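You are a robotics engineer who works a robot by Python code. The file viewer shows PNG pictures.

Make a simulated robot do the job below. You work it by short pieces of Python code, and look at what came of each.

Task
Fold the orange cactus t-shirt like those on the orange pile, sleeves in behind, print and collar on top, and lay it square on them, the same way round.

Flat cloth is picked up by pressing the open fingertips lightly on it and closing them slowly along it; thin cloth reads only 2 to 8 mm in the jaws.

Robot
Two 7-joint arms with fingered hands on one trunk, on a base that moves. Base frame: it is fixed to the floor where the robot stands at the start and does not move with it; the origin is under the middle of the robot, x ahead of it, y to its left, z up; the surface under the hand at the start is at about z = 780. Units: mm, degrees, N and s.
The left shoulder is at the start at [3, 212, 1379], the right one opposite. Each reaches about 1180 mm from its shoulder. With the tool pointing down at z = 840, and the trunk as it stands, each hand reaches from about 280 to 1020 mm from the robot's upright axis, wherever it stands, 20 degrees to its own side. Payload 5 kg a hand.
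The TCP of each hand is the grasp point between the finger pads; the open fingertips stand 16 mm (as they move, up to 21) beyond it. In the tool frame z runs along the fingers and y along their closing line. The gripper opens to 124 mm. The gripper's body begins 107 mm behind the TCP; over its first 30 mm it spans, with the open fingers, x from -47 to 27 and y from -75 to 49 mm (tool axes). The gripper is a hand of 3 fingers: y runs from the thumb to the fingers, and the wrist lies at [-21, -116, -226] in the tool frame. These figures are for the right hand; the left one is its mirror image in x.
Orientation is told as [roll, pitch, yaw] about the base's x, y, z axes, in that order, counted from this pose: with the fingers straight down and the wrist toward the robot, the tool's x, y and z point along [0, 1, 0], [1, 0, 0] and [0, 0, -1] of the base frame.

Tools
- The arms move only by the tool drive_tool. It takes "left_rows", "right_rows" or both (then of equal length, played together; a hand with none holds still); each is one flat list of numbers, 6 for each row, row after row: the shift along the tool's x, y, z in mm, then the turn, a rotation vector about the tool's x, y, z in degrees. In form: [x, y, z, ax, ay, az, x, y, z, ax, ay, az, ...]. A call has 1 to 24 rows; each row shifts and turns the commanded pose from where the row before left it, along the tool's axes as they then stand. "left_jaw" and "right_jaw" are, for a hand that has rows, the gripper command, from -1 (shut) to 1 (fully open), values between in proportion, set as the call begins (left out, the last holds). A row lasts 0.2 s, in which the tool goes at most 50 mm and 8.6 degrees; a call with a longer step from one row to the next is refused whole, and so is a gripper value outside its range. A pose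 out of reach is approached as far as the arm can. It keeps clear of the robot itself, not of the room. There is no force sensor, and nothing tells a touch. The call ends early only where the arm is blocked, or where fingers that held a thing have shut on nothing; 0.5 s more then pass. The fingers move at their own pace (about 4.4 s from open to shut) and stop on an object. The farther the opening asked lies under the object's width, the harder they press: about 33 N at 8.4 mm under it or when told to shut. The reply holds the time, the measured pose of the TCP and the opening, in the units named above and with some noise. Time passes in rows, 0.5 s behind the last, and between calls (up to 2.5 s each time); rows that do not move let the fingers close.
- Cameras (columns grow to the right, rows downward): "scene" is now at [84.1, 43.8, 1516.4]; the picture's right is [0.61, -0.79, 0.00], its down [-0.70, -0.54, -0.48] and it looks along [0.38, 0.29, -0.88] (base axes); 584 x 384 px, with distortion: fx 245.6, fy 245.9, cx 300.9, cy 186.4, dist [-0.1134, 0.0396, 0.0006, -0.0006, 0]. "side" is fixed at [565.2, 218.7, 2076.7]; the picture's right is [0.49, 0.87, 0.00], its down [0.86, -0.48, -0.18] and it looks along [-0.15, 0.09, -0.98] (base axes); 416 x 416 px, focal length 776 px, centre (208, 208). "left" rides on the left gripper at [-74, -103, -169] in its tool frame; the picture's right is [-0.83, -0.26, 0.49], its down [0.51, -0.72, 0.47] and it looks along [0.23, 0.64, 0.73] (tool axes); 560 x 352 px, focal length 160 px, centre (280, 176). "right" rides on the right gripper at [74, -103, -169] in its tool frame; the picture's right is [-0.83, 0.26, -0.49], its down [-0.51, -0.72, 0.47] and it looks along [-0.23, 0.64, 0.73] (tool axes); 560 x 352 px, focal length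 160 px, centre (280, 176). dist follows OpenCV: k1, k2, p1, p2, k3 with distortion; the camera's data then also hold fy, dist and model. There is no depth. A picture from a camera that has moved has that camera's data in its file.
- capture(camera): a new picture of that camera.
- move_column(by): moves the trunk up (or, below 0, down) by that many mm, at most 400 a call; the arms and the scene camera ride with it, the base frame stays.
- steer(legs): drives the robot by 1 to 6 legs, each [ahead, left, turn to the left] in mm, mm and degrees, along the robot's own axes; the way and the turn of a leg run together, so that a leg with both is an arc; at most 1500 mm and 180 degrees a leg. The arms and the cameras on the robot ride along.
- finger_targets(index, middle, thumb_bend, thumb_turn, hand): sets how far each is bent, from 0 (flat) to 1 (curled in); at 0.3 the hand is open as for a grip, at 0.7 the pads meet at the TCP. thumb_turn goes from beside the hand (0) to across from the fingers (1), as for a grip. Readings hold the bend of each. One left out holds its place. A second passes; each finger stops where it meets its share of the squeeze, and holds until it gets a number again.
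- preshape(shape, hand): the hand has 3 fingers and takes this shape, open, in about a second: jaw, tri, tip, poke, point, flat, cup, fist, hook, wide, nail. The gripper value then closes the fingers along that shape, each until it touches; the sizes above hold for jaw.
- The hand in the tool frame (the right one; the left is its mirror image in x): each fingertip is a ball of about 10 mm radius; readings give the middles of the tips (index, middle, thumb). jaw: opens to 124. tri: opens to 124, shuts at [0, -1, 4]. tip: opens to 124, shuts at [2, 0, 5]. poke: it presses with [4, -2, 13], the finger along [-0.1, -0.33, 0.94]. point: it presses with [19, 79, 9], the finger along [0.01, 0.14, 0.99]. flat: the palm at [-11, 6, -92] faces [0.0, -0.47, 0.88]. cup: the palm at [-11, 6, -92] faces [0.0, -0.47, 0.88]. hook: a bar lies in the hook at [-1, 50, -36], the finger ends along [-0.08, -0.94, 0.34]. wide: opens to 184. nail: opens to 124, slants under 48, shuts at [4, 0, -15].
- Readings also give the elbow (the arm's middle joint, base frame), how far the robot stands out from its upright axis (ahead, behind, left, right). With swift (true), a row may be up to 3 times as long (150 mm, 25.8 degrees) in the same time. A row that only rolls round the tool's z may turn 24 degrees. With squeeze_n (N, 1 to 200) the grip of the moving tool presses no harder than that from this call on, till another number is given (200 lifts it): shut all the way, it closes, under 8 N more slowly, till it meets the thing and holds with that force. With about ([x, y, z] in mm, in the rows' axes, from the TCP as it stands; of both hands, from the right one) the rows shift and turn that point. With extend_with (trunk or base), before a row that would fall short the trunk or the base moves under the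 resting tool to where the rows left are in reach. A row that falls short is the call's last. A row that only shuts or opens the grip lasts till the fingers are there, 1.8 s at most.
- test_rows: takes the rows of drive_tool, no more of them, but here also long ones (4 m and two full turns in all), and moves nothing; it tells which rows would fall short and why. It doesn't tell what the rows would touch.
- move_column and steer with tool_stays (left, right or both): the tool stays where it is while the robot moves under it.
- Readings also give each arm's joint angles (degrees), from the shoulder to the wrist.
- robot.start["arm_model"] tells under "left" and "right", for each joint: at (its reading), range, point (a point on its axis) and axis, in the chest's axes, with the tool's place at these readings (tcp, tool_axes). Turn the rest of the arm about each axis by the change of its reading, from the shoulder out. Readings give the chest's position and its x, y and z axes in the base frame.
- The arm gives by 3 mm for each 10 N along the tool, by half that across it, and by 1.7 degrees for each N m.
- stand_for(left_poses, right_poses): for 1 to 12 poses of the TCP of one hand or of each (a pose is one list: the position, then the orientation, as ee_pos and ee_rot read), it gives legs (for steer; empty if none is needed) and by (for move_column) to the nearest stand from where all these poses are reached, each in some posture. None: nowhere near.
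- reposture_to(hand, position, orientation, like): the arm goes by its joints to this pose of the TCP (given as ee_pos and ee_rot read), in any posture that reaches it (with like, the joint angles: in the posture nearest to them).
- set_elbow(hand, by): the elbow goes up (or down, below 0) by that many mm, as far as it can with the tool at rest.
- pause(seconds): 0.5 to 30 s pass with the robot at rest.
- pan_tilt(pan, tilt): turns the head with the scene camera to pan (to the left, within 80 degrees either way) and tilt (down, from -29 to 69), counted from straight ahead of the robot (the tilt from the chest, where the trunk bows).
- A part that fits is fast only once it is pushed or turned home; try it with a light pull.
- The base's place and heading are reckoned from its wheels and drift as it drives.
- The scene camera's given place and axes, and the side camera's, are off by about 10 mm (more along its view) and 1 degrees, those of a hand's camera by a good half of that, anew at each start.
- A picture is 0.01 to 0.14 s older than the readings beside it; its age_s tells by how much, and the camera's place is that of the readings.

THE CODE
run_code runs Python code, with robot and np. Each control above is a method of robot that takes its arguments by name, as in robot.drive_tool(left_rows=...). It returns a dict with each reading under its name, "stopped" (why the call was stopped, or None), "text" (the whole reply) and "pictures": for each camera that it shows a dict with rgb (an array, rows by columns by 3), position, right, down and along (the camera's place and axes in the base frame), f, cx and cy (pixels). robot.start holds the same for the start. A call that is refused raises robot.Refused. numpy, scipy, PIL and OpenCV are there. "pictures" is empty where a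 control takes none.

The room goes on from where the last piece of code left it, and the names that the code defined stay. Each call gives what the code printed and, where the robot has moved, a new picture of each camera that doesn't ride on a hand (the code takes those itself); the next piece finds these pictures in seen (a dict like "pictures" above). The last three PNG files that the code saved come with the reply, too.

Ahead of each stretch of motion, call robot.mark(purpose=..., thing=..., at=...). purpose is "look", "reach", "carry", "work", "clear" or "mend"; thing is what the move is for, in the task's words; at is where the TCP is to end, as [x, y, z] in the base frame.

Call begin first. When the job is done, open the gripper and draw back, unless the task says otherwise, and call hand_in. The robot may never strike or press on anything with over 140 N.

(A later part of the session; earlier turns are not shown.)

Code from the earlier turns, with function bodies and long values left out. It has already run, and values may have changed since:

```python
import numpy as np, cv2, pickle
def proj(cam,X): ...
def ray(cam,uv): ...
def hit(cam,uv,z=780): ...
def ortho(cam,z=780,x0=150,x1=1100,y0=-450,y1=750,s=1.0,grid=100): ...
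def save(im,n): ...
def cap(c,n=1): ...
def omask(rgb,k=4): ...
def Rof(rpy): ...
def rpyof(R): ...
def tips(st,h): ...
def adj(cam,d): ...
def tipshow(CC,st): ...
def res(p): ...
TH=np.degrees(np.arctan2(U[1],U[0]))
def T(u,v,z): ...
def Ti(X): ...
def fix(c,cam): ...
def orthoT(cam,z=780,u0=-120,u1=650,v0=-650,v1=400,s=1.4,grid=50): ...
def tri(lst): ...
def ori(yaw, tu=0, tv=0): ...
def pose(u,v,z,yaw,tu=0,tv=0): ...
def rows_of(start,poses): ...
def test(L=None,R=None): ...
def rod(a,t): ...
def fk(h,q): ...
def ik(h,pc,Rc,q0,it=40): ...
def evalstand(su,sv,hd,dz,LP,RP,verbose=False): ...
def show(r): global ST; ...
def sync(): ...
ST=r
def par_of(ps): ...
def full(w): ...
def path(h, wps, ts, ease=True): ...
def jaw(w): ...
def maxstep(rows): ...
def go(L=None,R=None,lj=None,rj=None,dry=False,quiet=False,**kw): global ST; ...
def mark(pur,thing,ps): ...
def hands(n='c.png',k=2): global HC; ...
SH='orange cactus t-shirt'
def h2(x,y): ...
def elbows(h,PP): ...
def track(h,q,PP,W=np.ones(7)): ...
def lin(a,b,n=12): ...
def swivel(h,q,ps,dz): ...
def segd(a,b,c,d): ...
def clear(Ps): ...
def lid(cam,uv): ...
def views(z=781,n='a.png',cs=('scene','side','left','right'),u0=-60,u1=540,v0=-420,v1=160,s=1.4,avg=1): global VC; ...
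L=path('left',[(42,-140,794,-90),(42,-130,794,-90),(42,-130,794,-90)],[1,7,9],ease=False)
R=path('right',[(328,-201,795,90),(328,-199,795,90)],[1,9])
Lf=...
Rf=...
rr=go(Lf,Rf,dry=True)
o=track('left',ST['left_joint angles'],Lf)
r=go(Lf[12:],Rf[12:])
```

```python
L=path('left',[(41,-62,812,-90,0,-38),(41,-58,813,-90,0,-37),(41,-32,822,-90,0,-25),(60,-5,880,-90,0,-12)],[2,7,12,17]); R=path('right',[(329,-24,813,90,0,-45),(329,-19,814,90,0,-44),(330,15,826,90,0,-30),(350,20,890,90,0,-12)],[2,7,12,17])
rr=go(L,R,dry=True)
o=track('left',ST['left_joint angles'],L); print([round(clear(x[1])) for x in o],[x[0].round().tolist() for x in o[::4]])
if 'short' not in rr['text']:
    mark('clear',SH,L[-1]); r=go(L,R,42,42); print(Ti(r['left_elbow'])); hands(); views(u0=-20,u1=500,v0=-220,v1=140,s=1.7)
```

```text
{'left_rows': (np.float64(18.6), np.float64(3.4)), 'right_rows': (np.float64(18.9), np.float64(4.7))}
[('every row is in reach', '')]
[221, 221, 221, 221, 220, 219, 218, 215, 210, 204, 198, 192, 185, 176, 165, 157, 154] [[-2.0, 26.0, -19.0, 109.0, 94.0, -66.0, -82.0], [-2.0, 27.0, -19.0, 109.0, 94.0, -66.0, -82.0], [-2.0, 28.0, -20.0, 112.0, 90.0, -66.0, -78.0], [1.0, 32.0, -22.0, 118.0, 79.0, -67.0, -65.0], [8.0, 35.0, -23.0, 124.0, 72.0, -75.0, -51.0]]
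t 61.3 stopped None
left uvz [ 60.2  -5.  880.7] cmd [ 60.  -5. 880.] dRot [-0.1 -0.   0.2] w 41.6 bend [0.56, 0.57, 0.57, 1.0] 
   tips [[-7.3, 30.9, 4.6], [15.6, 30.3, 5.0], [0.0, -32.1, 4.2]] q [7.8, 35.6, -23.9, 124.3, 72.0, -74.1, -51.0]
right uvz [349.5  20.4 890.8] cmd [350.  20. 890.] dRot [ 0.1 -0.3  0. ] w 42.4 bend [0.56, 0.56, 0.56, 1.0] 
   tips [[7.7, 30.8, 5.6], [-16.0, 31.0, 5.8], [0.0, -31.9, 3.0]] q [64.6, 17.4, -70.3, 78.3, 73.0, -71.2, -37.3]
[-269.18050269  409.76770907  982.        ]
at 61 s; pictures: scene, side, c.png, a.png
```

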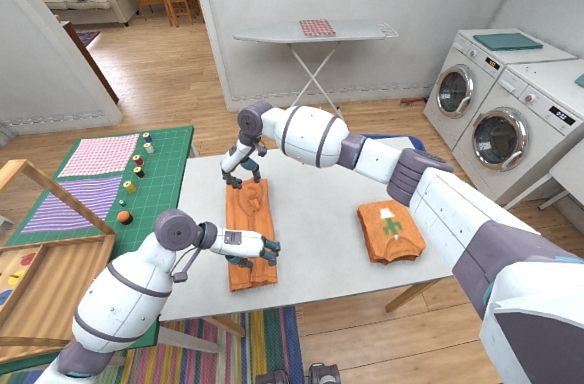

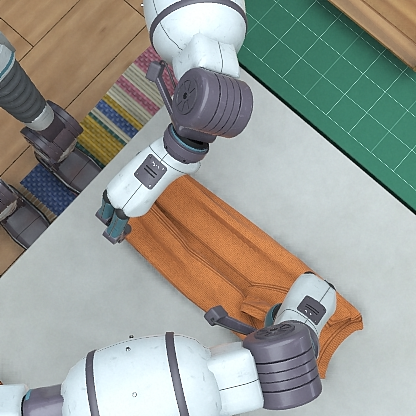

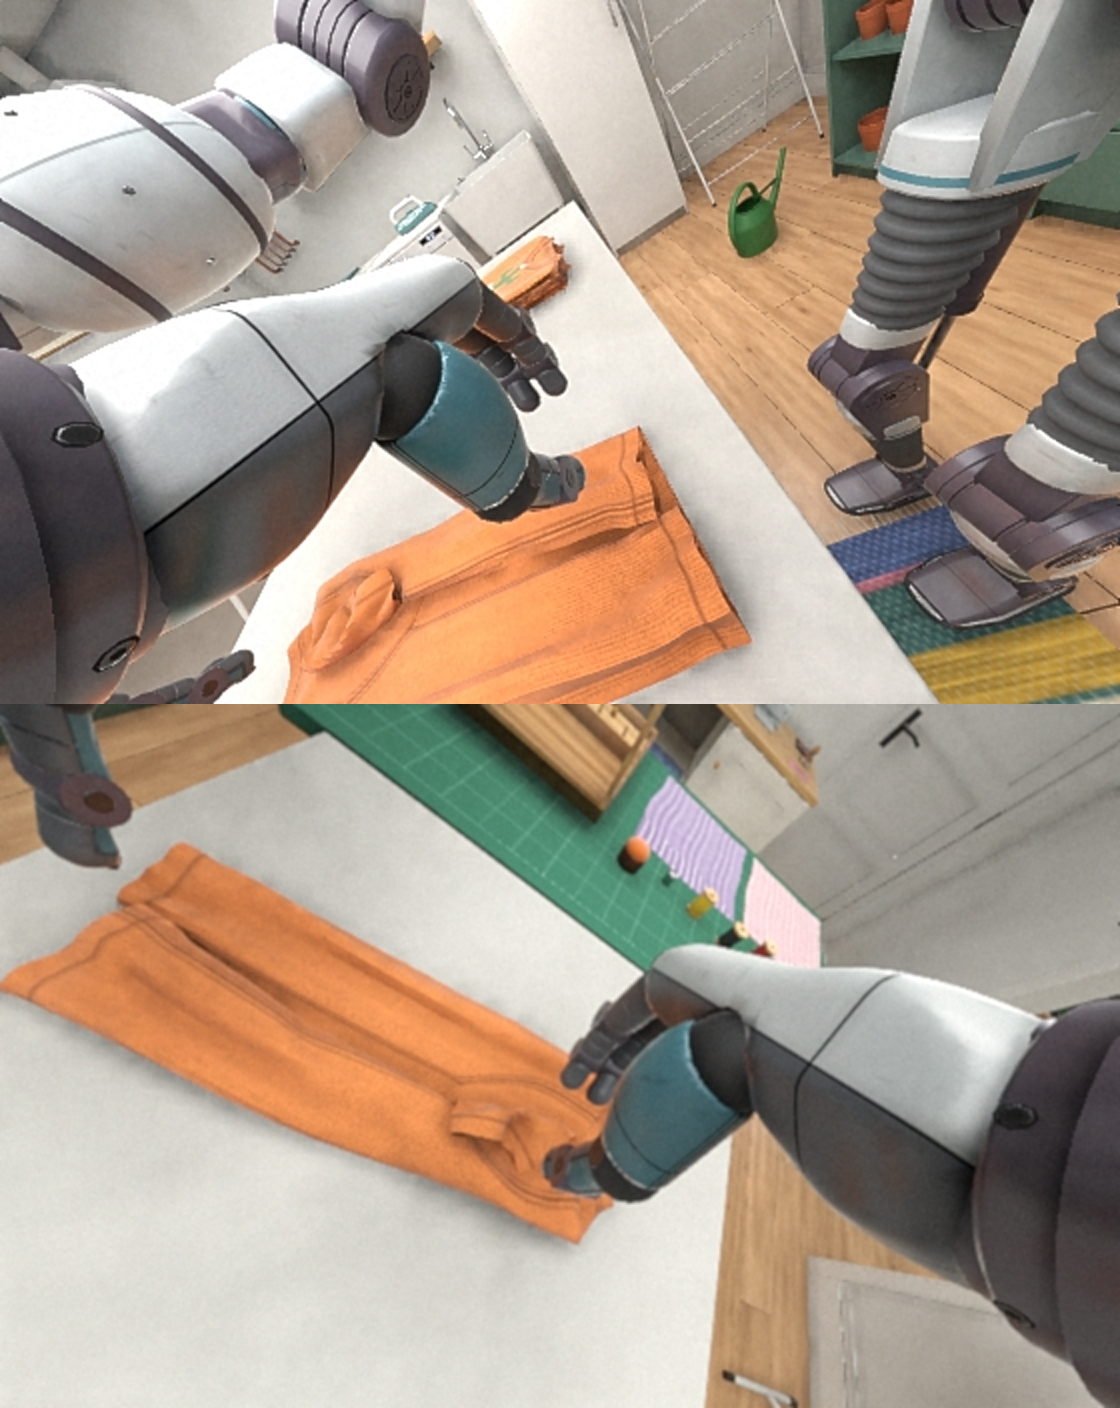

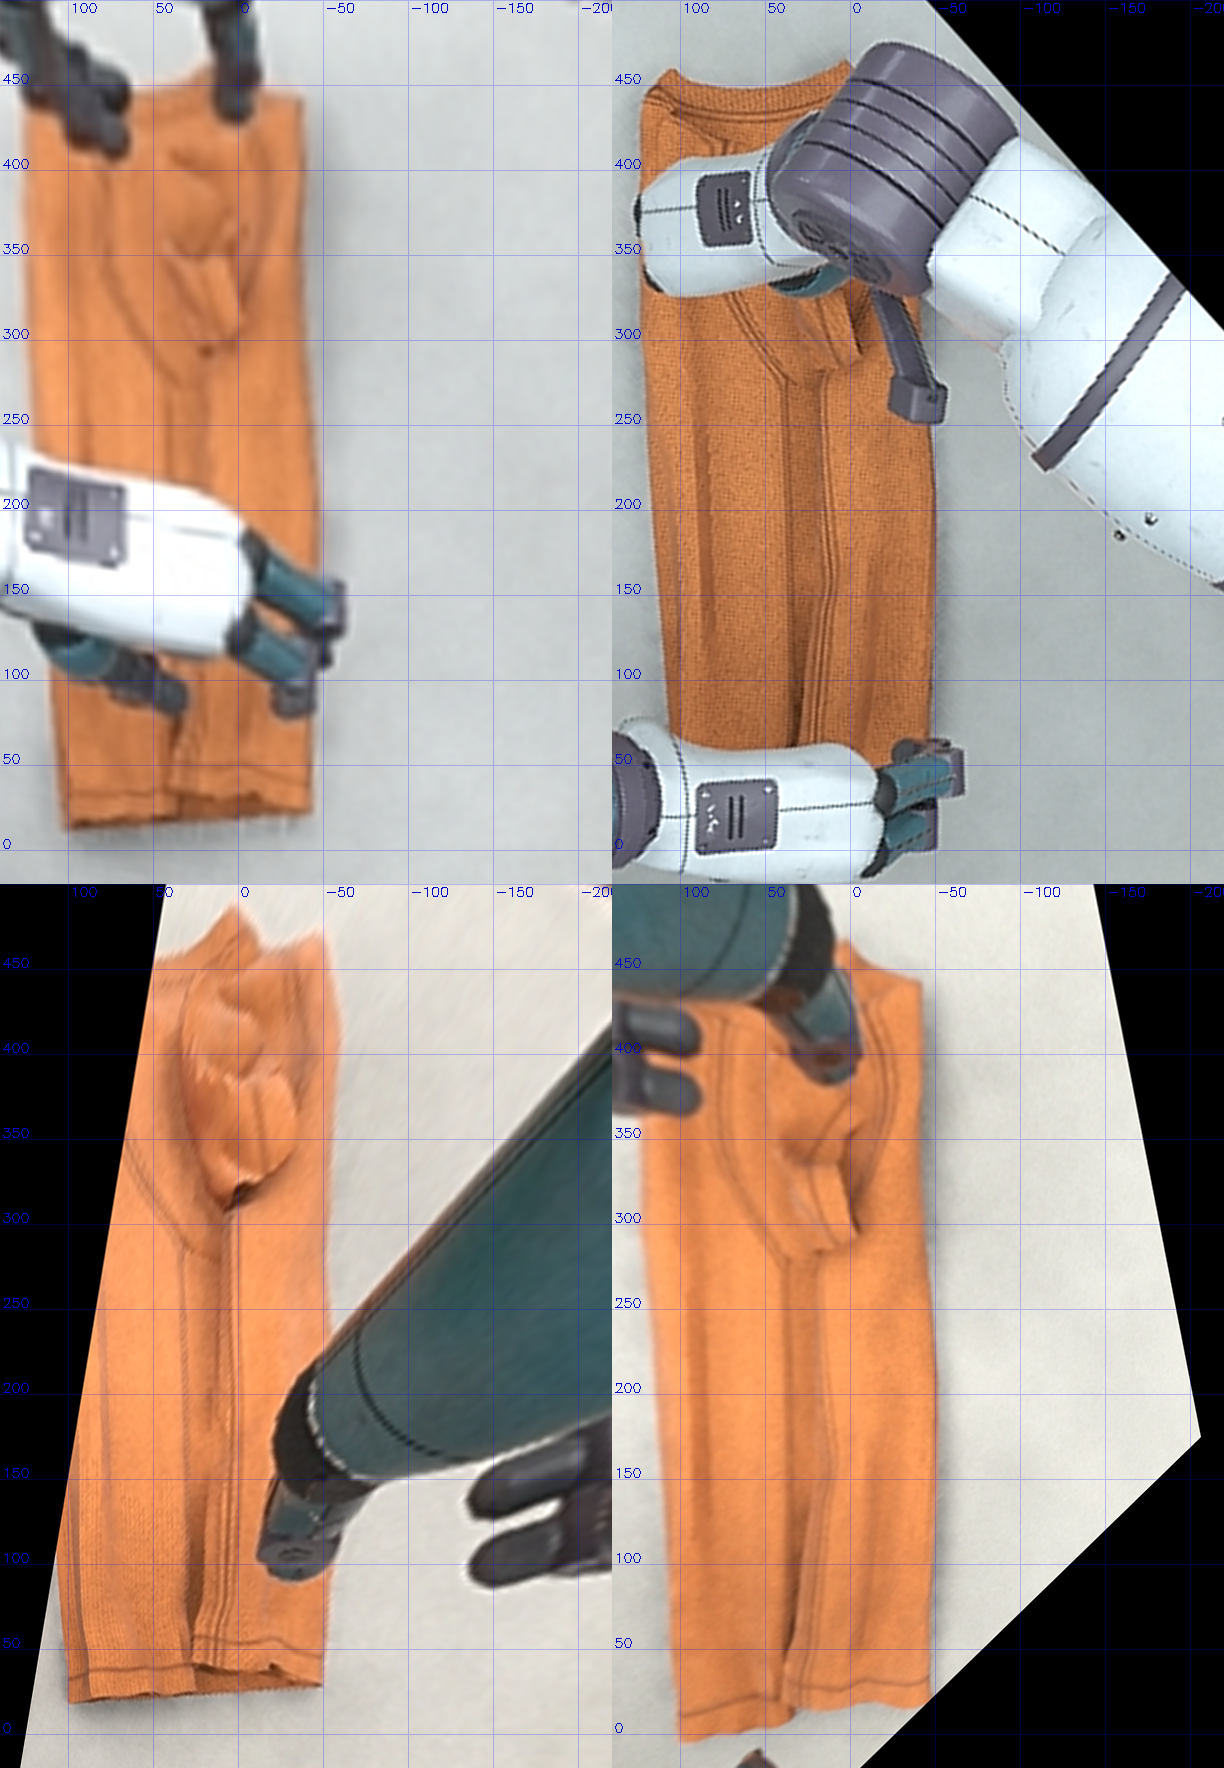

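```python
Y=24
def pair(u,v,z,hw=57,tu=0,yaw=Y,tv=0): return (u,v+hw,z,-yaw,tu,-tv),(u,v-hw,z,yaw,tu,tv)
K=[pair(50,30,797),pair(140,34,890),pair(236,38,950),pair(405,42,825,tu=-10),pair(260,38,797),pair(290,30,930),pair(200,-200,1070),pair(30,-449,1060),pair(130,-449,950),pair(240,-449,845,tu=-15)]
L3=[pose(*k[0]) for k in K];R3=[pose(*k[1]) for k in K]
for su in(-315,-370,-420):
  for sv in(-70,-160,-250):
        print(su,sv,[float(x) for x in evalstand(su,sv,TH,0,L3[:6],R3[:6])],[float(x) for x in evalstand(su,sv,TH,0,L3[6:],R3[6:])])
evalstand(-380,-200,TH,0,L3,R3,True)
```

```text
-315 -70 [12.2, 17.9] [3.4, 5.1]
-315 -160 [13.9, 24.1] [3.9, -48.1]
-315 -250 [18.1, 23.1] [4.5, -135.0]
-370 -70 [17.5, 22.7] [9.5, 10.2]
-370 -160 [19.0, 27.5] [8.3, 2.5]
-370 -250 [22.9, 18.2] [9.0, -38.2]
-420 -70 [22.6, 27.6] [13.8, 15.4]
-420 -160 [24.1, 22.7] [11.7, 8.2]
-420 -250 [27.8, 10.3] [12.3, 3.3]
left 0 [-11.  15.  10. 123.  33. -73. -24.] 0.0 21.0 4 elbow [-480.  140.  928.]
left 1 [  5.  18.   8. 121.  34. -85. -18.] 0.0 23.0 4 elbow [-357.  164.  924.]
left 2 [ 19.  24.   1. 112.  37. -87. -12.] 0.0 28.0 6 elbow [-246.  207.  961.]
left 3 [ 41.  18.  -8.  67.  35. -76. -23.] 0.0 39.0 6 elbow [ -92.  157. 1021.]
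left 4 [ 16.  22.  -3.  97.  35. -69. -19.] 0.0 45.0 2 elbow [-272.  189.  946.]
left 5 [ 25.  23.  -3. 103.  36. -83. -13.] 0.0 32.0 6 elbow [-207.  200.  972.]
left 6 [ 40.  26. -32. 124.  32. -97.  25.] 0.0 18.0 6 elbow [-112.  203. 1028.]
left 7 [  55.   10.  -70.  128.   22. -108.   62.] 0.0 7.0 6 elbow [ -13.   58. 1070.]
left 8 [ 55.  15. -75. 113.  21. -88.  59.] 0.0 27.0 6 elbow [ -17.  103. 1075.]
left 9 [ 57.  11. -72.  84.  39. -72.  45.] 0.0 34.0 2 elbow [  -2.   66. 1084.]
right 0 [ 34.  17. -73. 111.   1. -79.  54.] 0.0 33.0 4 elbow [-157. -519.  967.]
right 1 [ 43.  14. -66. 109.  12. -84.  48.] 0.0 31.0 6 elbow [ -88. -498. 1006.]
right 2 [ 51.  11. -61. 101.  20. -83.  43.] 0.0 32.0 6 elbow [ -33. -474. 1050.]
right 3 [ 62.  -0. -64.  53.  39. -59.  25.] 0.0 23.0 2 elbow [  23. -378. 1116.]
right 4 [ 50.  12. -71.  86.  18. -64.  47.] 0.0 35.0 2 elbow [ -45. -476. 1039.]
right 5 [ 57.  13. -67.  92.  26. -74.  44.] 0.0 36.0 2 elbow [  -2. -486. 1089.]
right 6 [ 57.  41. -55. 124.  43. -84.  42.] 0.0 20.0 4 elbow [ -72. -704. 1151.]
right 7 [ 32.  94. -44. 143.  54. -46.  40.] 0.0 1.0 4 elbow [-356. -891. 1395.]
right 8 [ 30.  74. -45. 126.  49. -49.  30.] 0.0 18.0 4 elbow [-292. -865. 1247.]
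right 9 [ 42.  54. -50.  96.  62. -61.  10.] 0.0 48.0 4 elbow [-182. -782. 1144.]
at 61 s; pictures: none, as the robot has not moved
```

```python
cl=VC['left']
for nm,uv in(('shelf foot',h2(835,172)),('shelf foot2',h2(1040,222)),('can',h2(752,255))): print(nm,Ti(hit(cl,uv,0)).round())
print('robot',Ti(ST['robot x, y, heading'][:2]))
evalstand(-415,-100,TH,0,L3,R3,True)
```

```text
shelf foot [-1138. -1355.     0.]
shelf foot2 [-1108.  -610.     0.]
can [ -609. -1142.     0.]
robot [-311.51196733  -69.79139793]
left 0 [ -5.  12.  -2. 122.  22. -73. -16.] 0.0 22.0 4 elbow [-473.  208.  913.]
left 1 [ 10.  13.  -3. 119.  24. -85. -12.] 0.0 25.0 4 elbow [-348.  216.  915.]
left 2 [ 25.  16.  -7. 110.  27. -88.  -8.] 0.0 27.0 6 elbow [-235.  243.  953.]
left 3 [ 45.  11. -12.  62.  28. -74. -18.] 0.0 34.0 2 elbow [ -92.  195. 1031.]
left 4 [ 21.  15.  -9.  94.  26. -69. -14.] 0.0 38.0 2 elbow [-266.  231.  938.]
left 5 [ 30.  15.  -9. 100.  27. -83. -10.] 0.0 32.0 6 elbow [-200.  232.  966.]
left 6 [  43.   12.  -35.  115.   22. -100.   22.] 0.0 15.0 6 elbow [-112.  189. 1013.]
left 7 [  57.   -1.  -71.  114.   20. -105.   60.] 0.0 10.0 6 elbow [ -36.   68. 1084.]
left 8 [ 58.   3. -76.  98.  20. -85.  59.] 0.0 26.0 2 elbow [ -31.  104. 1088.]
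left 9 [ 63.  -2. -76.  66.  41. -68.  45.] 0.0 21.0 2 elbow [ -12.   60. 1120.]
right 0 [ 32.  28. -67. 115.   7. -73.  49.] 0.0 29.0 4 elbow [-211. -504.  988.]
right 1 [ 42.  25. -62. 113.  19. -78.  44.] 0.0 31.0 4 elbow [-138. -484. 1025.]
right 2 [ 51.  21. -58. 103.  27. -78.  38.] 0.0 37.0 6 elbow [ -79. -456. 1065.]
right 3 [ 61.   6. -58.  53.  42. -59.  16.] 0.0 29.0 2 elbow [ -14. -332. 1112.]
right 4 [ 47.  19. -63.  88.  22. -61.  38.] 0.0 42.0 2 elbow [-103. -439. 1035.]
right 5 [ 54.  20. -60.  94.  30. -72.  35.] 0.0 43.0 6 elbow [ -60. -450. 1083.]
right 6 [ 52.  49. -46. 120.  50. -77.  32.] 0.0 24.0 4 elbow [-157. -657. 1165.]
right 7 [ 24. 103. -39. 132.  70. -30.  23.] 0.0 12.0 4 elbow [-411. -783. 1469.]
right 8 [ 22.  77. -34. 115.  64. -43.  12.] 0.0 29.0 4 elbow [-351. -774. 1268.]
right 9 [ 39.  53. -40.  84.  68. -64.  -6.] 0.0 51.0 6 elbow [-223. -678. 1134.]
at 61 s; pictures: none, as the robot has not moved
```

```python
mark('reach',SH+', hem',pose(52,-26,850,0))
r=robot.steer(legs=[[-103,-45,0]],tool_stays='left'); ST=r; sync(); show(r); print(Ti(r['robot x, y, heading'][:2]),r['robot x, y, heading'][2],Ti(r['left_elbow']))
cp=np.array(ST['chest position']);cR=np.array(ST['chest axes']).T
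views(z=785,u0=-60,u1=500,v0=-160,v1=200,s=1.7,avg=2)
save(orthoT(VC['scene'],z=811,u0=-20,u1=300,v0=-600,v1=-300,s=3,grid=25),'b.png')
```

```text
t 64.3 stopped None
left uvz [ 57.7  -5.8 879.6] cmd [ 57.7  -5.8 879.6] dRot [ 0. -0. -0.] w 41.6 bend [0.56, 0.57, 0.57, 1.0] 
   tips [[-7.3, 30.9, 4.6], [15.6, 30.3, 5.0], [0.0, -32.1, 4.2]] q [17.8, 34.7, -22.3, 110.9, 79.1, -77.9, -57.9]
right uvz [244.9 -25.4 889.3] cmd [244.9 -25.4 889.3] dRot [ 0. -0.  0.] w 42.4 bend [0.56, 0.56, 0.56, 1.0] 
   tips [[7.7, 30.8, 5.6], [-16.0, 31.0, 5.8], [0.0, -31.9, 3.0]] q [64.6, 17.3, -70.3, 78.2, 73.0, -71.2, -37.3]
[-419.146374   -119.21846036] 18.5 [-306.35542931  357.72498786  991.1       ]
at 64 s; pictures: scene, side, a.png, b.png
```

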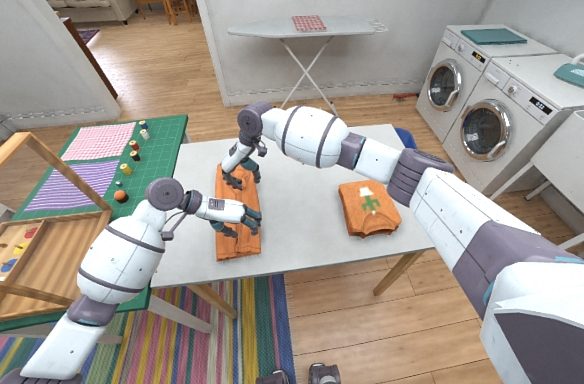

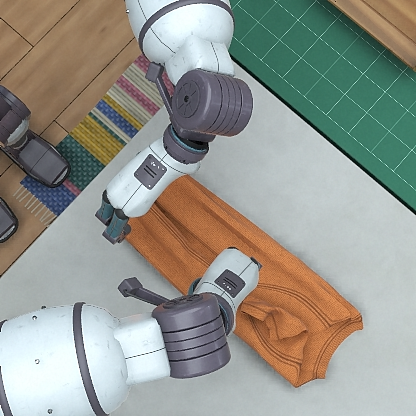

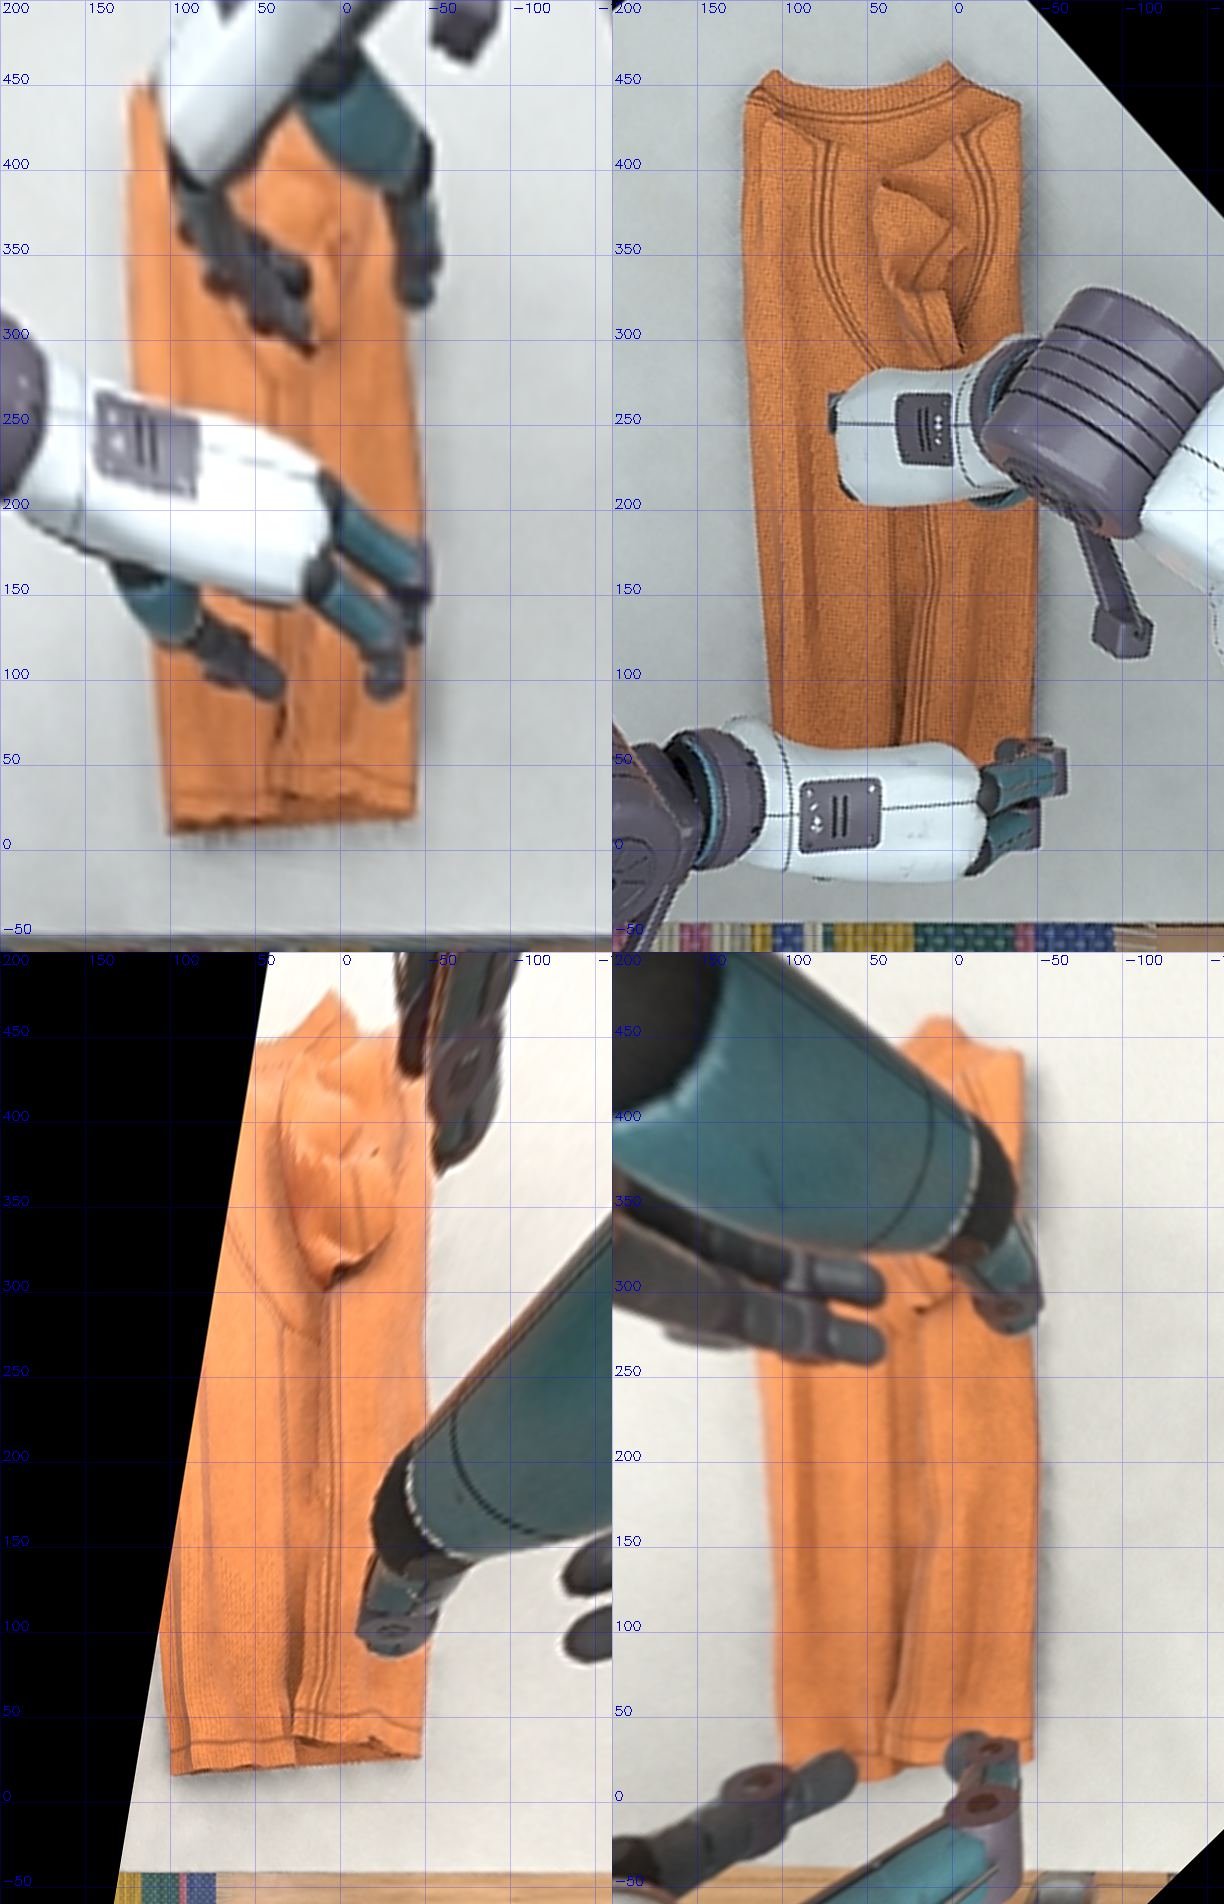

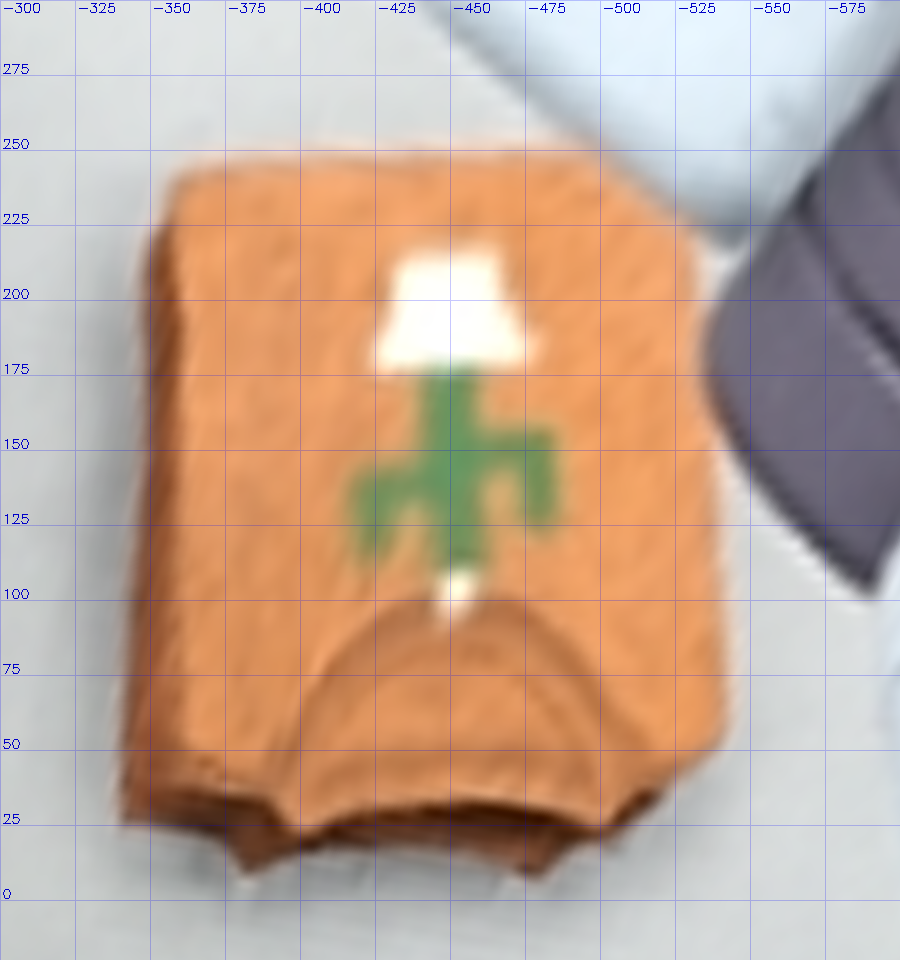

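```python
def crop(cam,X,W,K):
    uv=proj(cam,X)-.5; M=np.array([[K,0,-K*uv[0]+K*W],[0,K,-K*uv[1]+K*W]],float)
    return cv2.warpAffine(cam['rgb'],M,(int(2*K*W),int(2*K*W)),flags=cv2.INTER_CUBIC)
VS={c:fix(c,cap(c,6)) for c in('side','left','right')}
def enh(im):
    g=im.astype(float); m=cv2.GaussianBlur(g,(0,0),40); return np.clip(m+(g-m)*2,0,255).astype(np.uint8)
save(np.hstack([enh(orthoT(VS['side'],z=800,u0=260,u1=470,v0=-60,v1=140,s=4,grid=25)),enh(crop(VS['left'],T(340,20,795),42,10))]),'a.png')
```

```text
at 64 s; pictures: a.png
```

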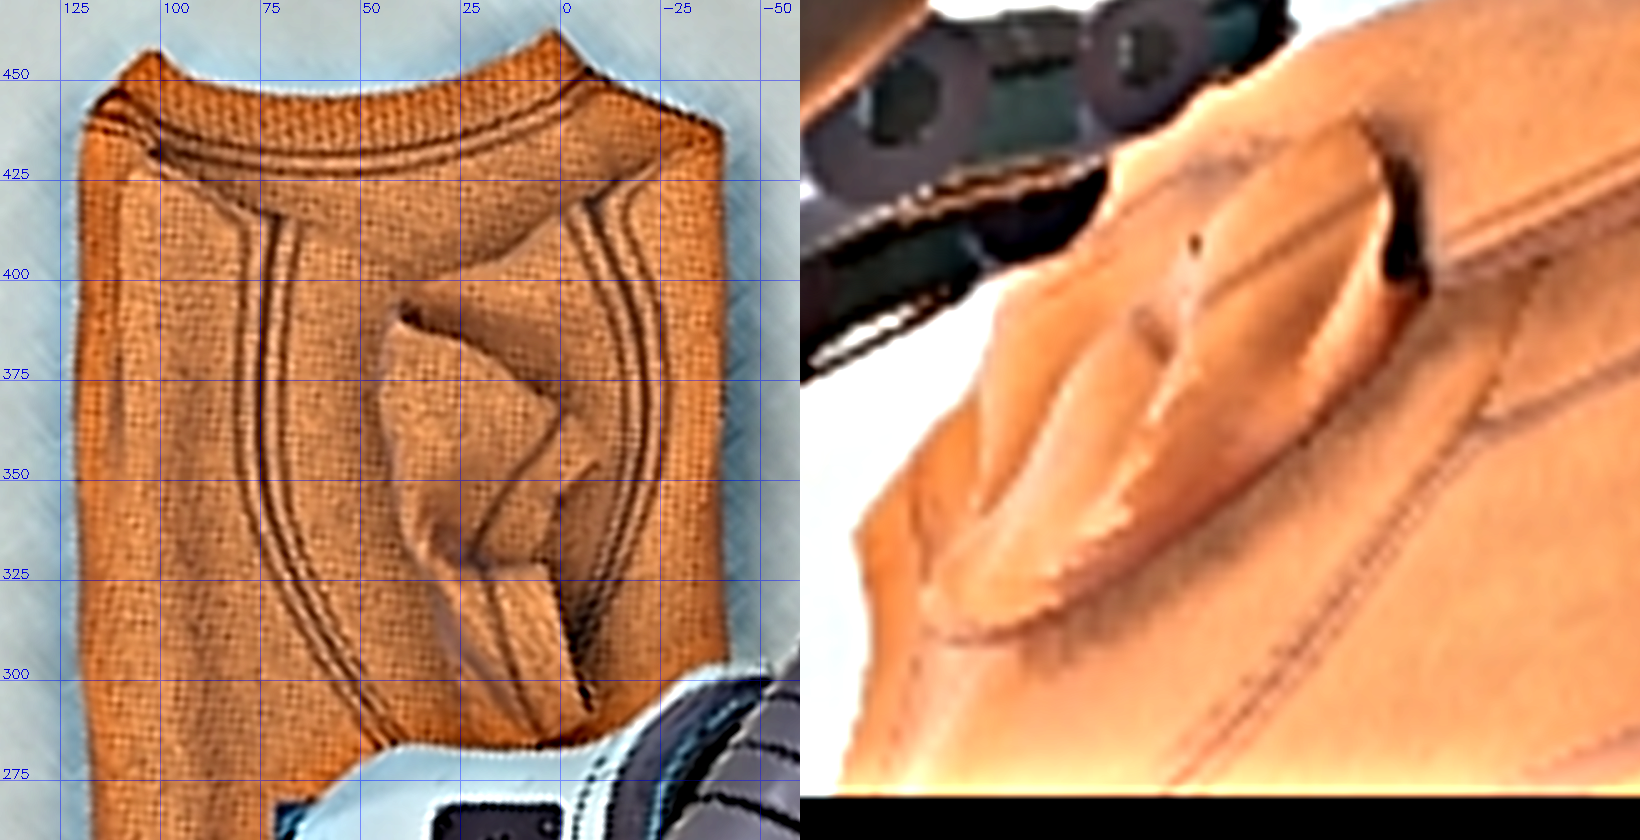

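```python
def so(x,y): return proj(VS['side'],T(470-y/4,140-x/4,800))-.5
c0=proj(VS['left'],T(340,20,795))-.5
def lo(x,y): return c0+(np.array([x-800,y])-420)/10
for nm,a_,b_ in(('cuff low corner',so(590,712),lo(1358,118)),('stitch low',so(540,740),lo(1378,180)),('stitch mid',so(482,565),lo(1205,300)),('far corner',so(402,318),lo(935,590)),('pit1',so(385,745),lo(1480,425))):
    X=tri([(VS['side'],a_),(VS['left'],b_)]); print(nm,Ti(X).round(),(proj(VS['left'],X)-.5-b_).round(1))
```

```text
cuff low corner [292. -10. 816.] [-0.4  0.8]
stitch low [284.   3. 813.] [-0.6  1.1]
stitch mid [326.  13. 815.] [-2.   3.7]
far corner [389.  36. 810.] [-0.9  1.7]
pit1 [281.  39. 786.] [-1.9  4.6]
at 64 s; pictures: none, as the robot has not moved
```

```python
R=path('right',[(315,-38,850,20),(331,-33,814,0),(331,20,812,0),(333,80,813,0),(325,102,850,0)],[11,15,20,25,29])
L=path('left',[(42,86,850,-24),(42,86,850,-24)],[15,29])
rr=go(L[:24],R[:24],dry=True)
o=track('left',ST['left_joint angles'],L); print([round(clear(x[1])) for x in o[::2]],[x[0].round().tolist() for x in o[:16:4]])
if 'short' not in rr['text']:
    mark('mend',SH+', sleeve',R[14]); r=go(L[:15],R[:15]); print(Ti(r['left_elbow'])); hands(); views(z=800,u0=-60,u1=500,v0=-160,v1=200,s=1.5)
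Lrest,Rrest=L[15:],R[15:]
```

```text
{'left_rows': (np.float64(9.8), np.float64(6.7)), 'right_rows': (np.float64(13.4), np.float64(8.6))}
[('every row is in reach', '')]
[194, 195, 200, 211, 228, 247, 262, 268, 268, 268, 268, 268, 268, 268, 268] [[17.0, 35.0, -22.0, 111.0, 79.0, -78.0, -57.0], [12.0, 36.0, -19.0, 116.0, 69.0, -72.0, -42.0], [4.0, 34.0, -13.0, 123.0, 49.0, -69.0, -18.0], [-2.0, 29.0, -10.0, 127.0, 30.0, -72.0, -1.0]]
t 68.0 stopped None
left uvz [ 41.5  85.6 850.4] cmd [ 42.  86. 850.] dRot [-0.2 -0.1 -0.3] w 41.6 bend [0.56, 0.57, 0.57, 1.0] 
   tips [[-7.3, 30.9, 4.6], [15.6, 30.3, 5.0], [0.0, -32.1, 4.2]] q [-2.4, 28.9, -9.4, 127.3, 27.4, -72.5, 1.3]
right uvz [330.9 -33.3 814.7] cmd [331. -33. 814.] dRot [ 0.1 -0.1 -0.2] w 42.4 bend [0.56, 0.57, 0.56, 1.0] 
   tips [[7.7, 30.8, 5.6], [-16.0, 31.0, 5.8], [0.0, -31.9, 3.0]] q [49.4, 10.8, -59.4, 77.0, 10.8, -70.9, 56.1]
[-447.91058677  322.60466043  956.9       ]
at 68 s; pictures: scene, side, c.png, a.png
```

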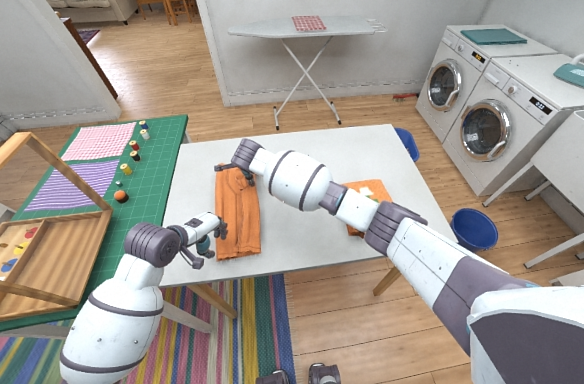

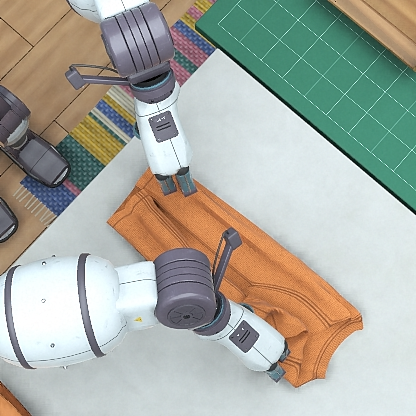

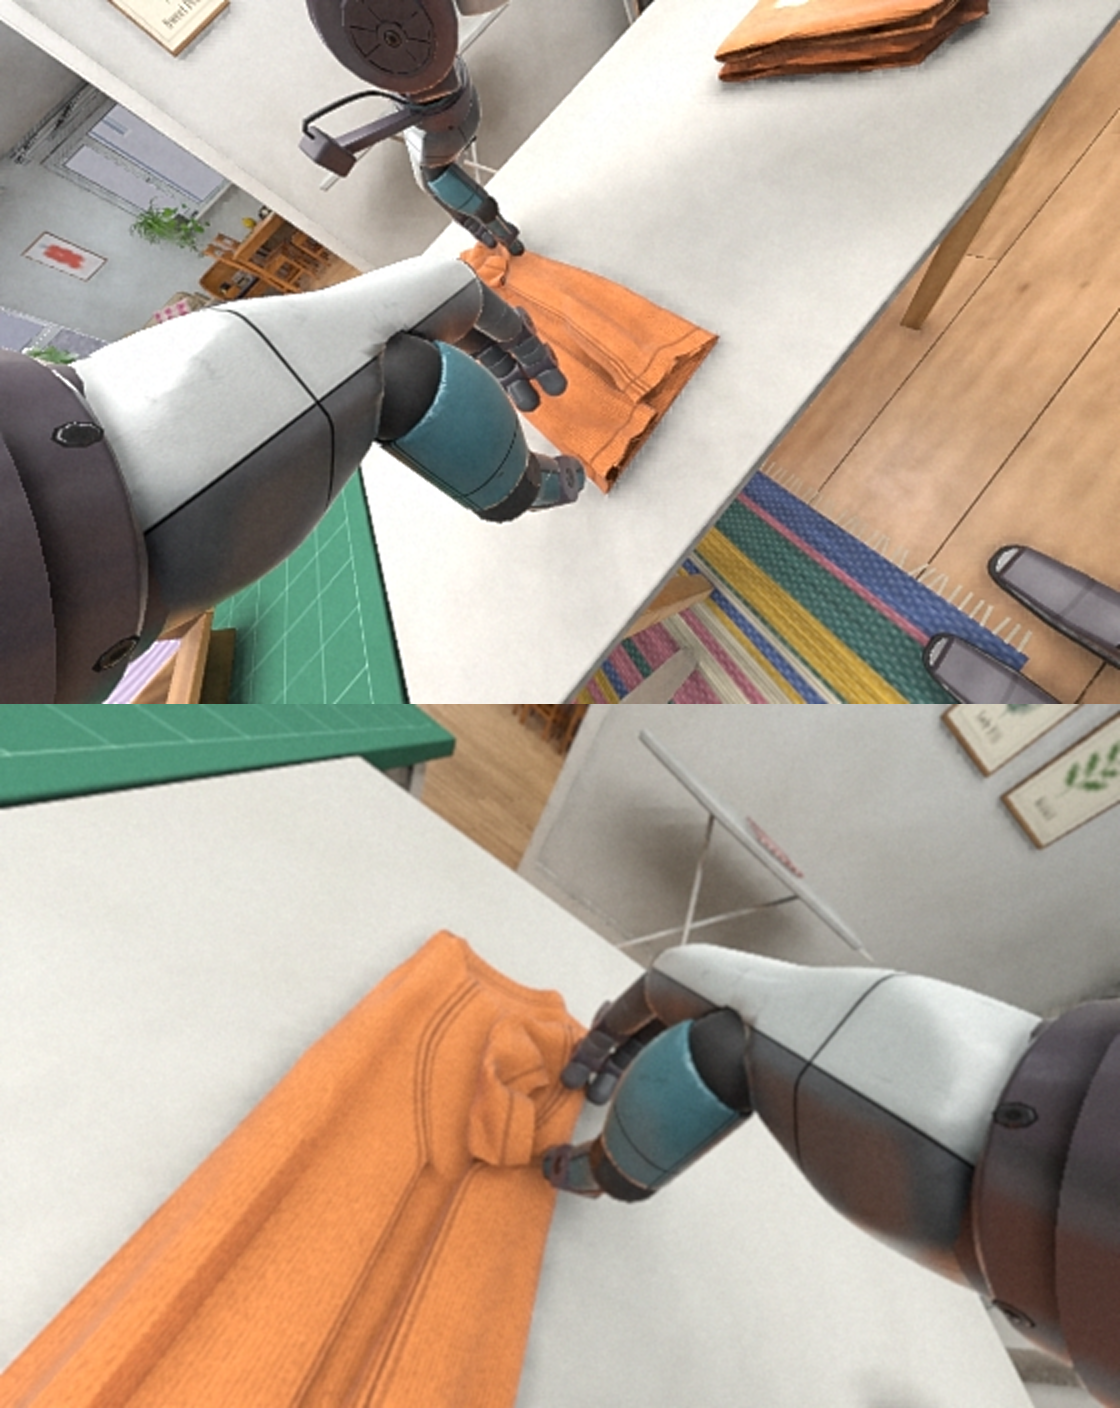

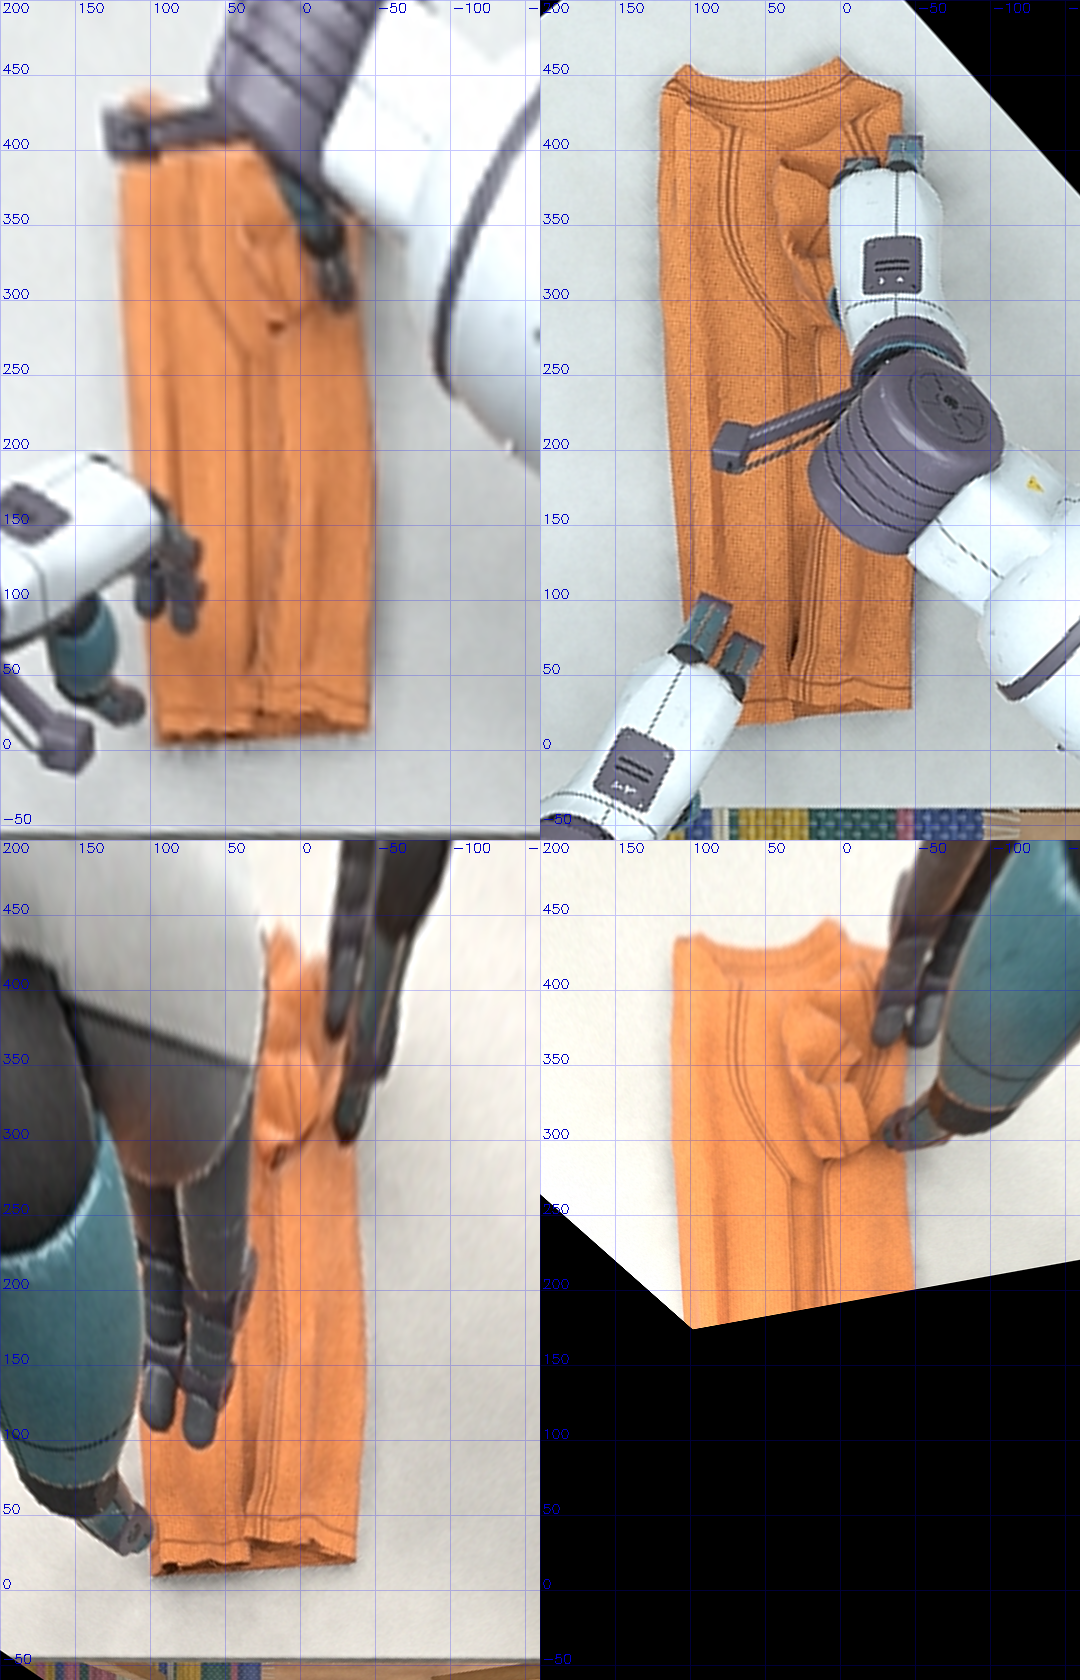

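```python
mark('mend',SH+', sleeve',Rrest[-1]); r=go(None,Rrest[:7]); hands(); views(z=795,u0=200,u1=500,v0=-100,v1=200,s=2.4,cs=('side','right'))
```

```text
t 70.5 stopped None
left uvz [ 41.4  85.3 850.3] cmd [ 42.  86. 850.] dRot [-0.2 -0.1  0.1] w 41.6 bend [0.56, 0.57, 0.57, 1.0] 
   tips [[-7.3, 30.9, 4.6], [15.6, 30.3, 5.0], [0.0, -32.1, 4.2]] q [-2.5, 28.7, -9.4, 127.4, 26.9, -72.6, 1.7]
right uvz [331.4  45.2 814. ] cmd [331.7  45.7 812.2] dRot [ 0.1 -0.1 -0.1] w 42.4 bend [0.56, 0.57, 0.56, 1.0] 
   tips [[7.7, 30.8, 5.6], [-16.0, 31.0, 5.8], [0.0, -31.9, 3.0]] q [51.3, 2.7, -61.1, 69.4, 8.2, -70.9, 58.2]
at 71 s; pictures: scene, side, c.png, a.png
```

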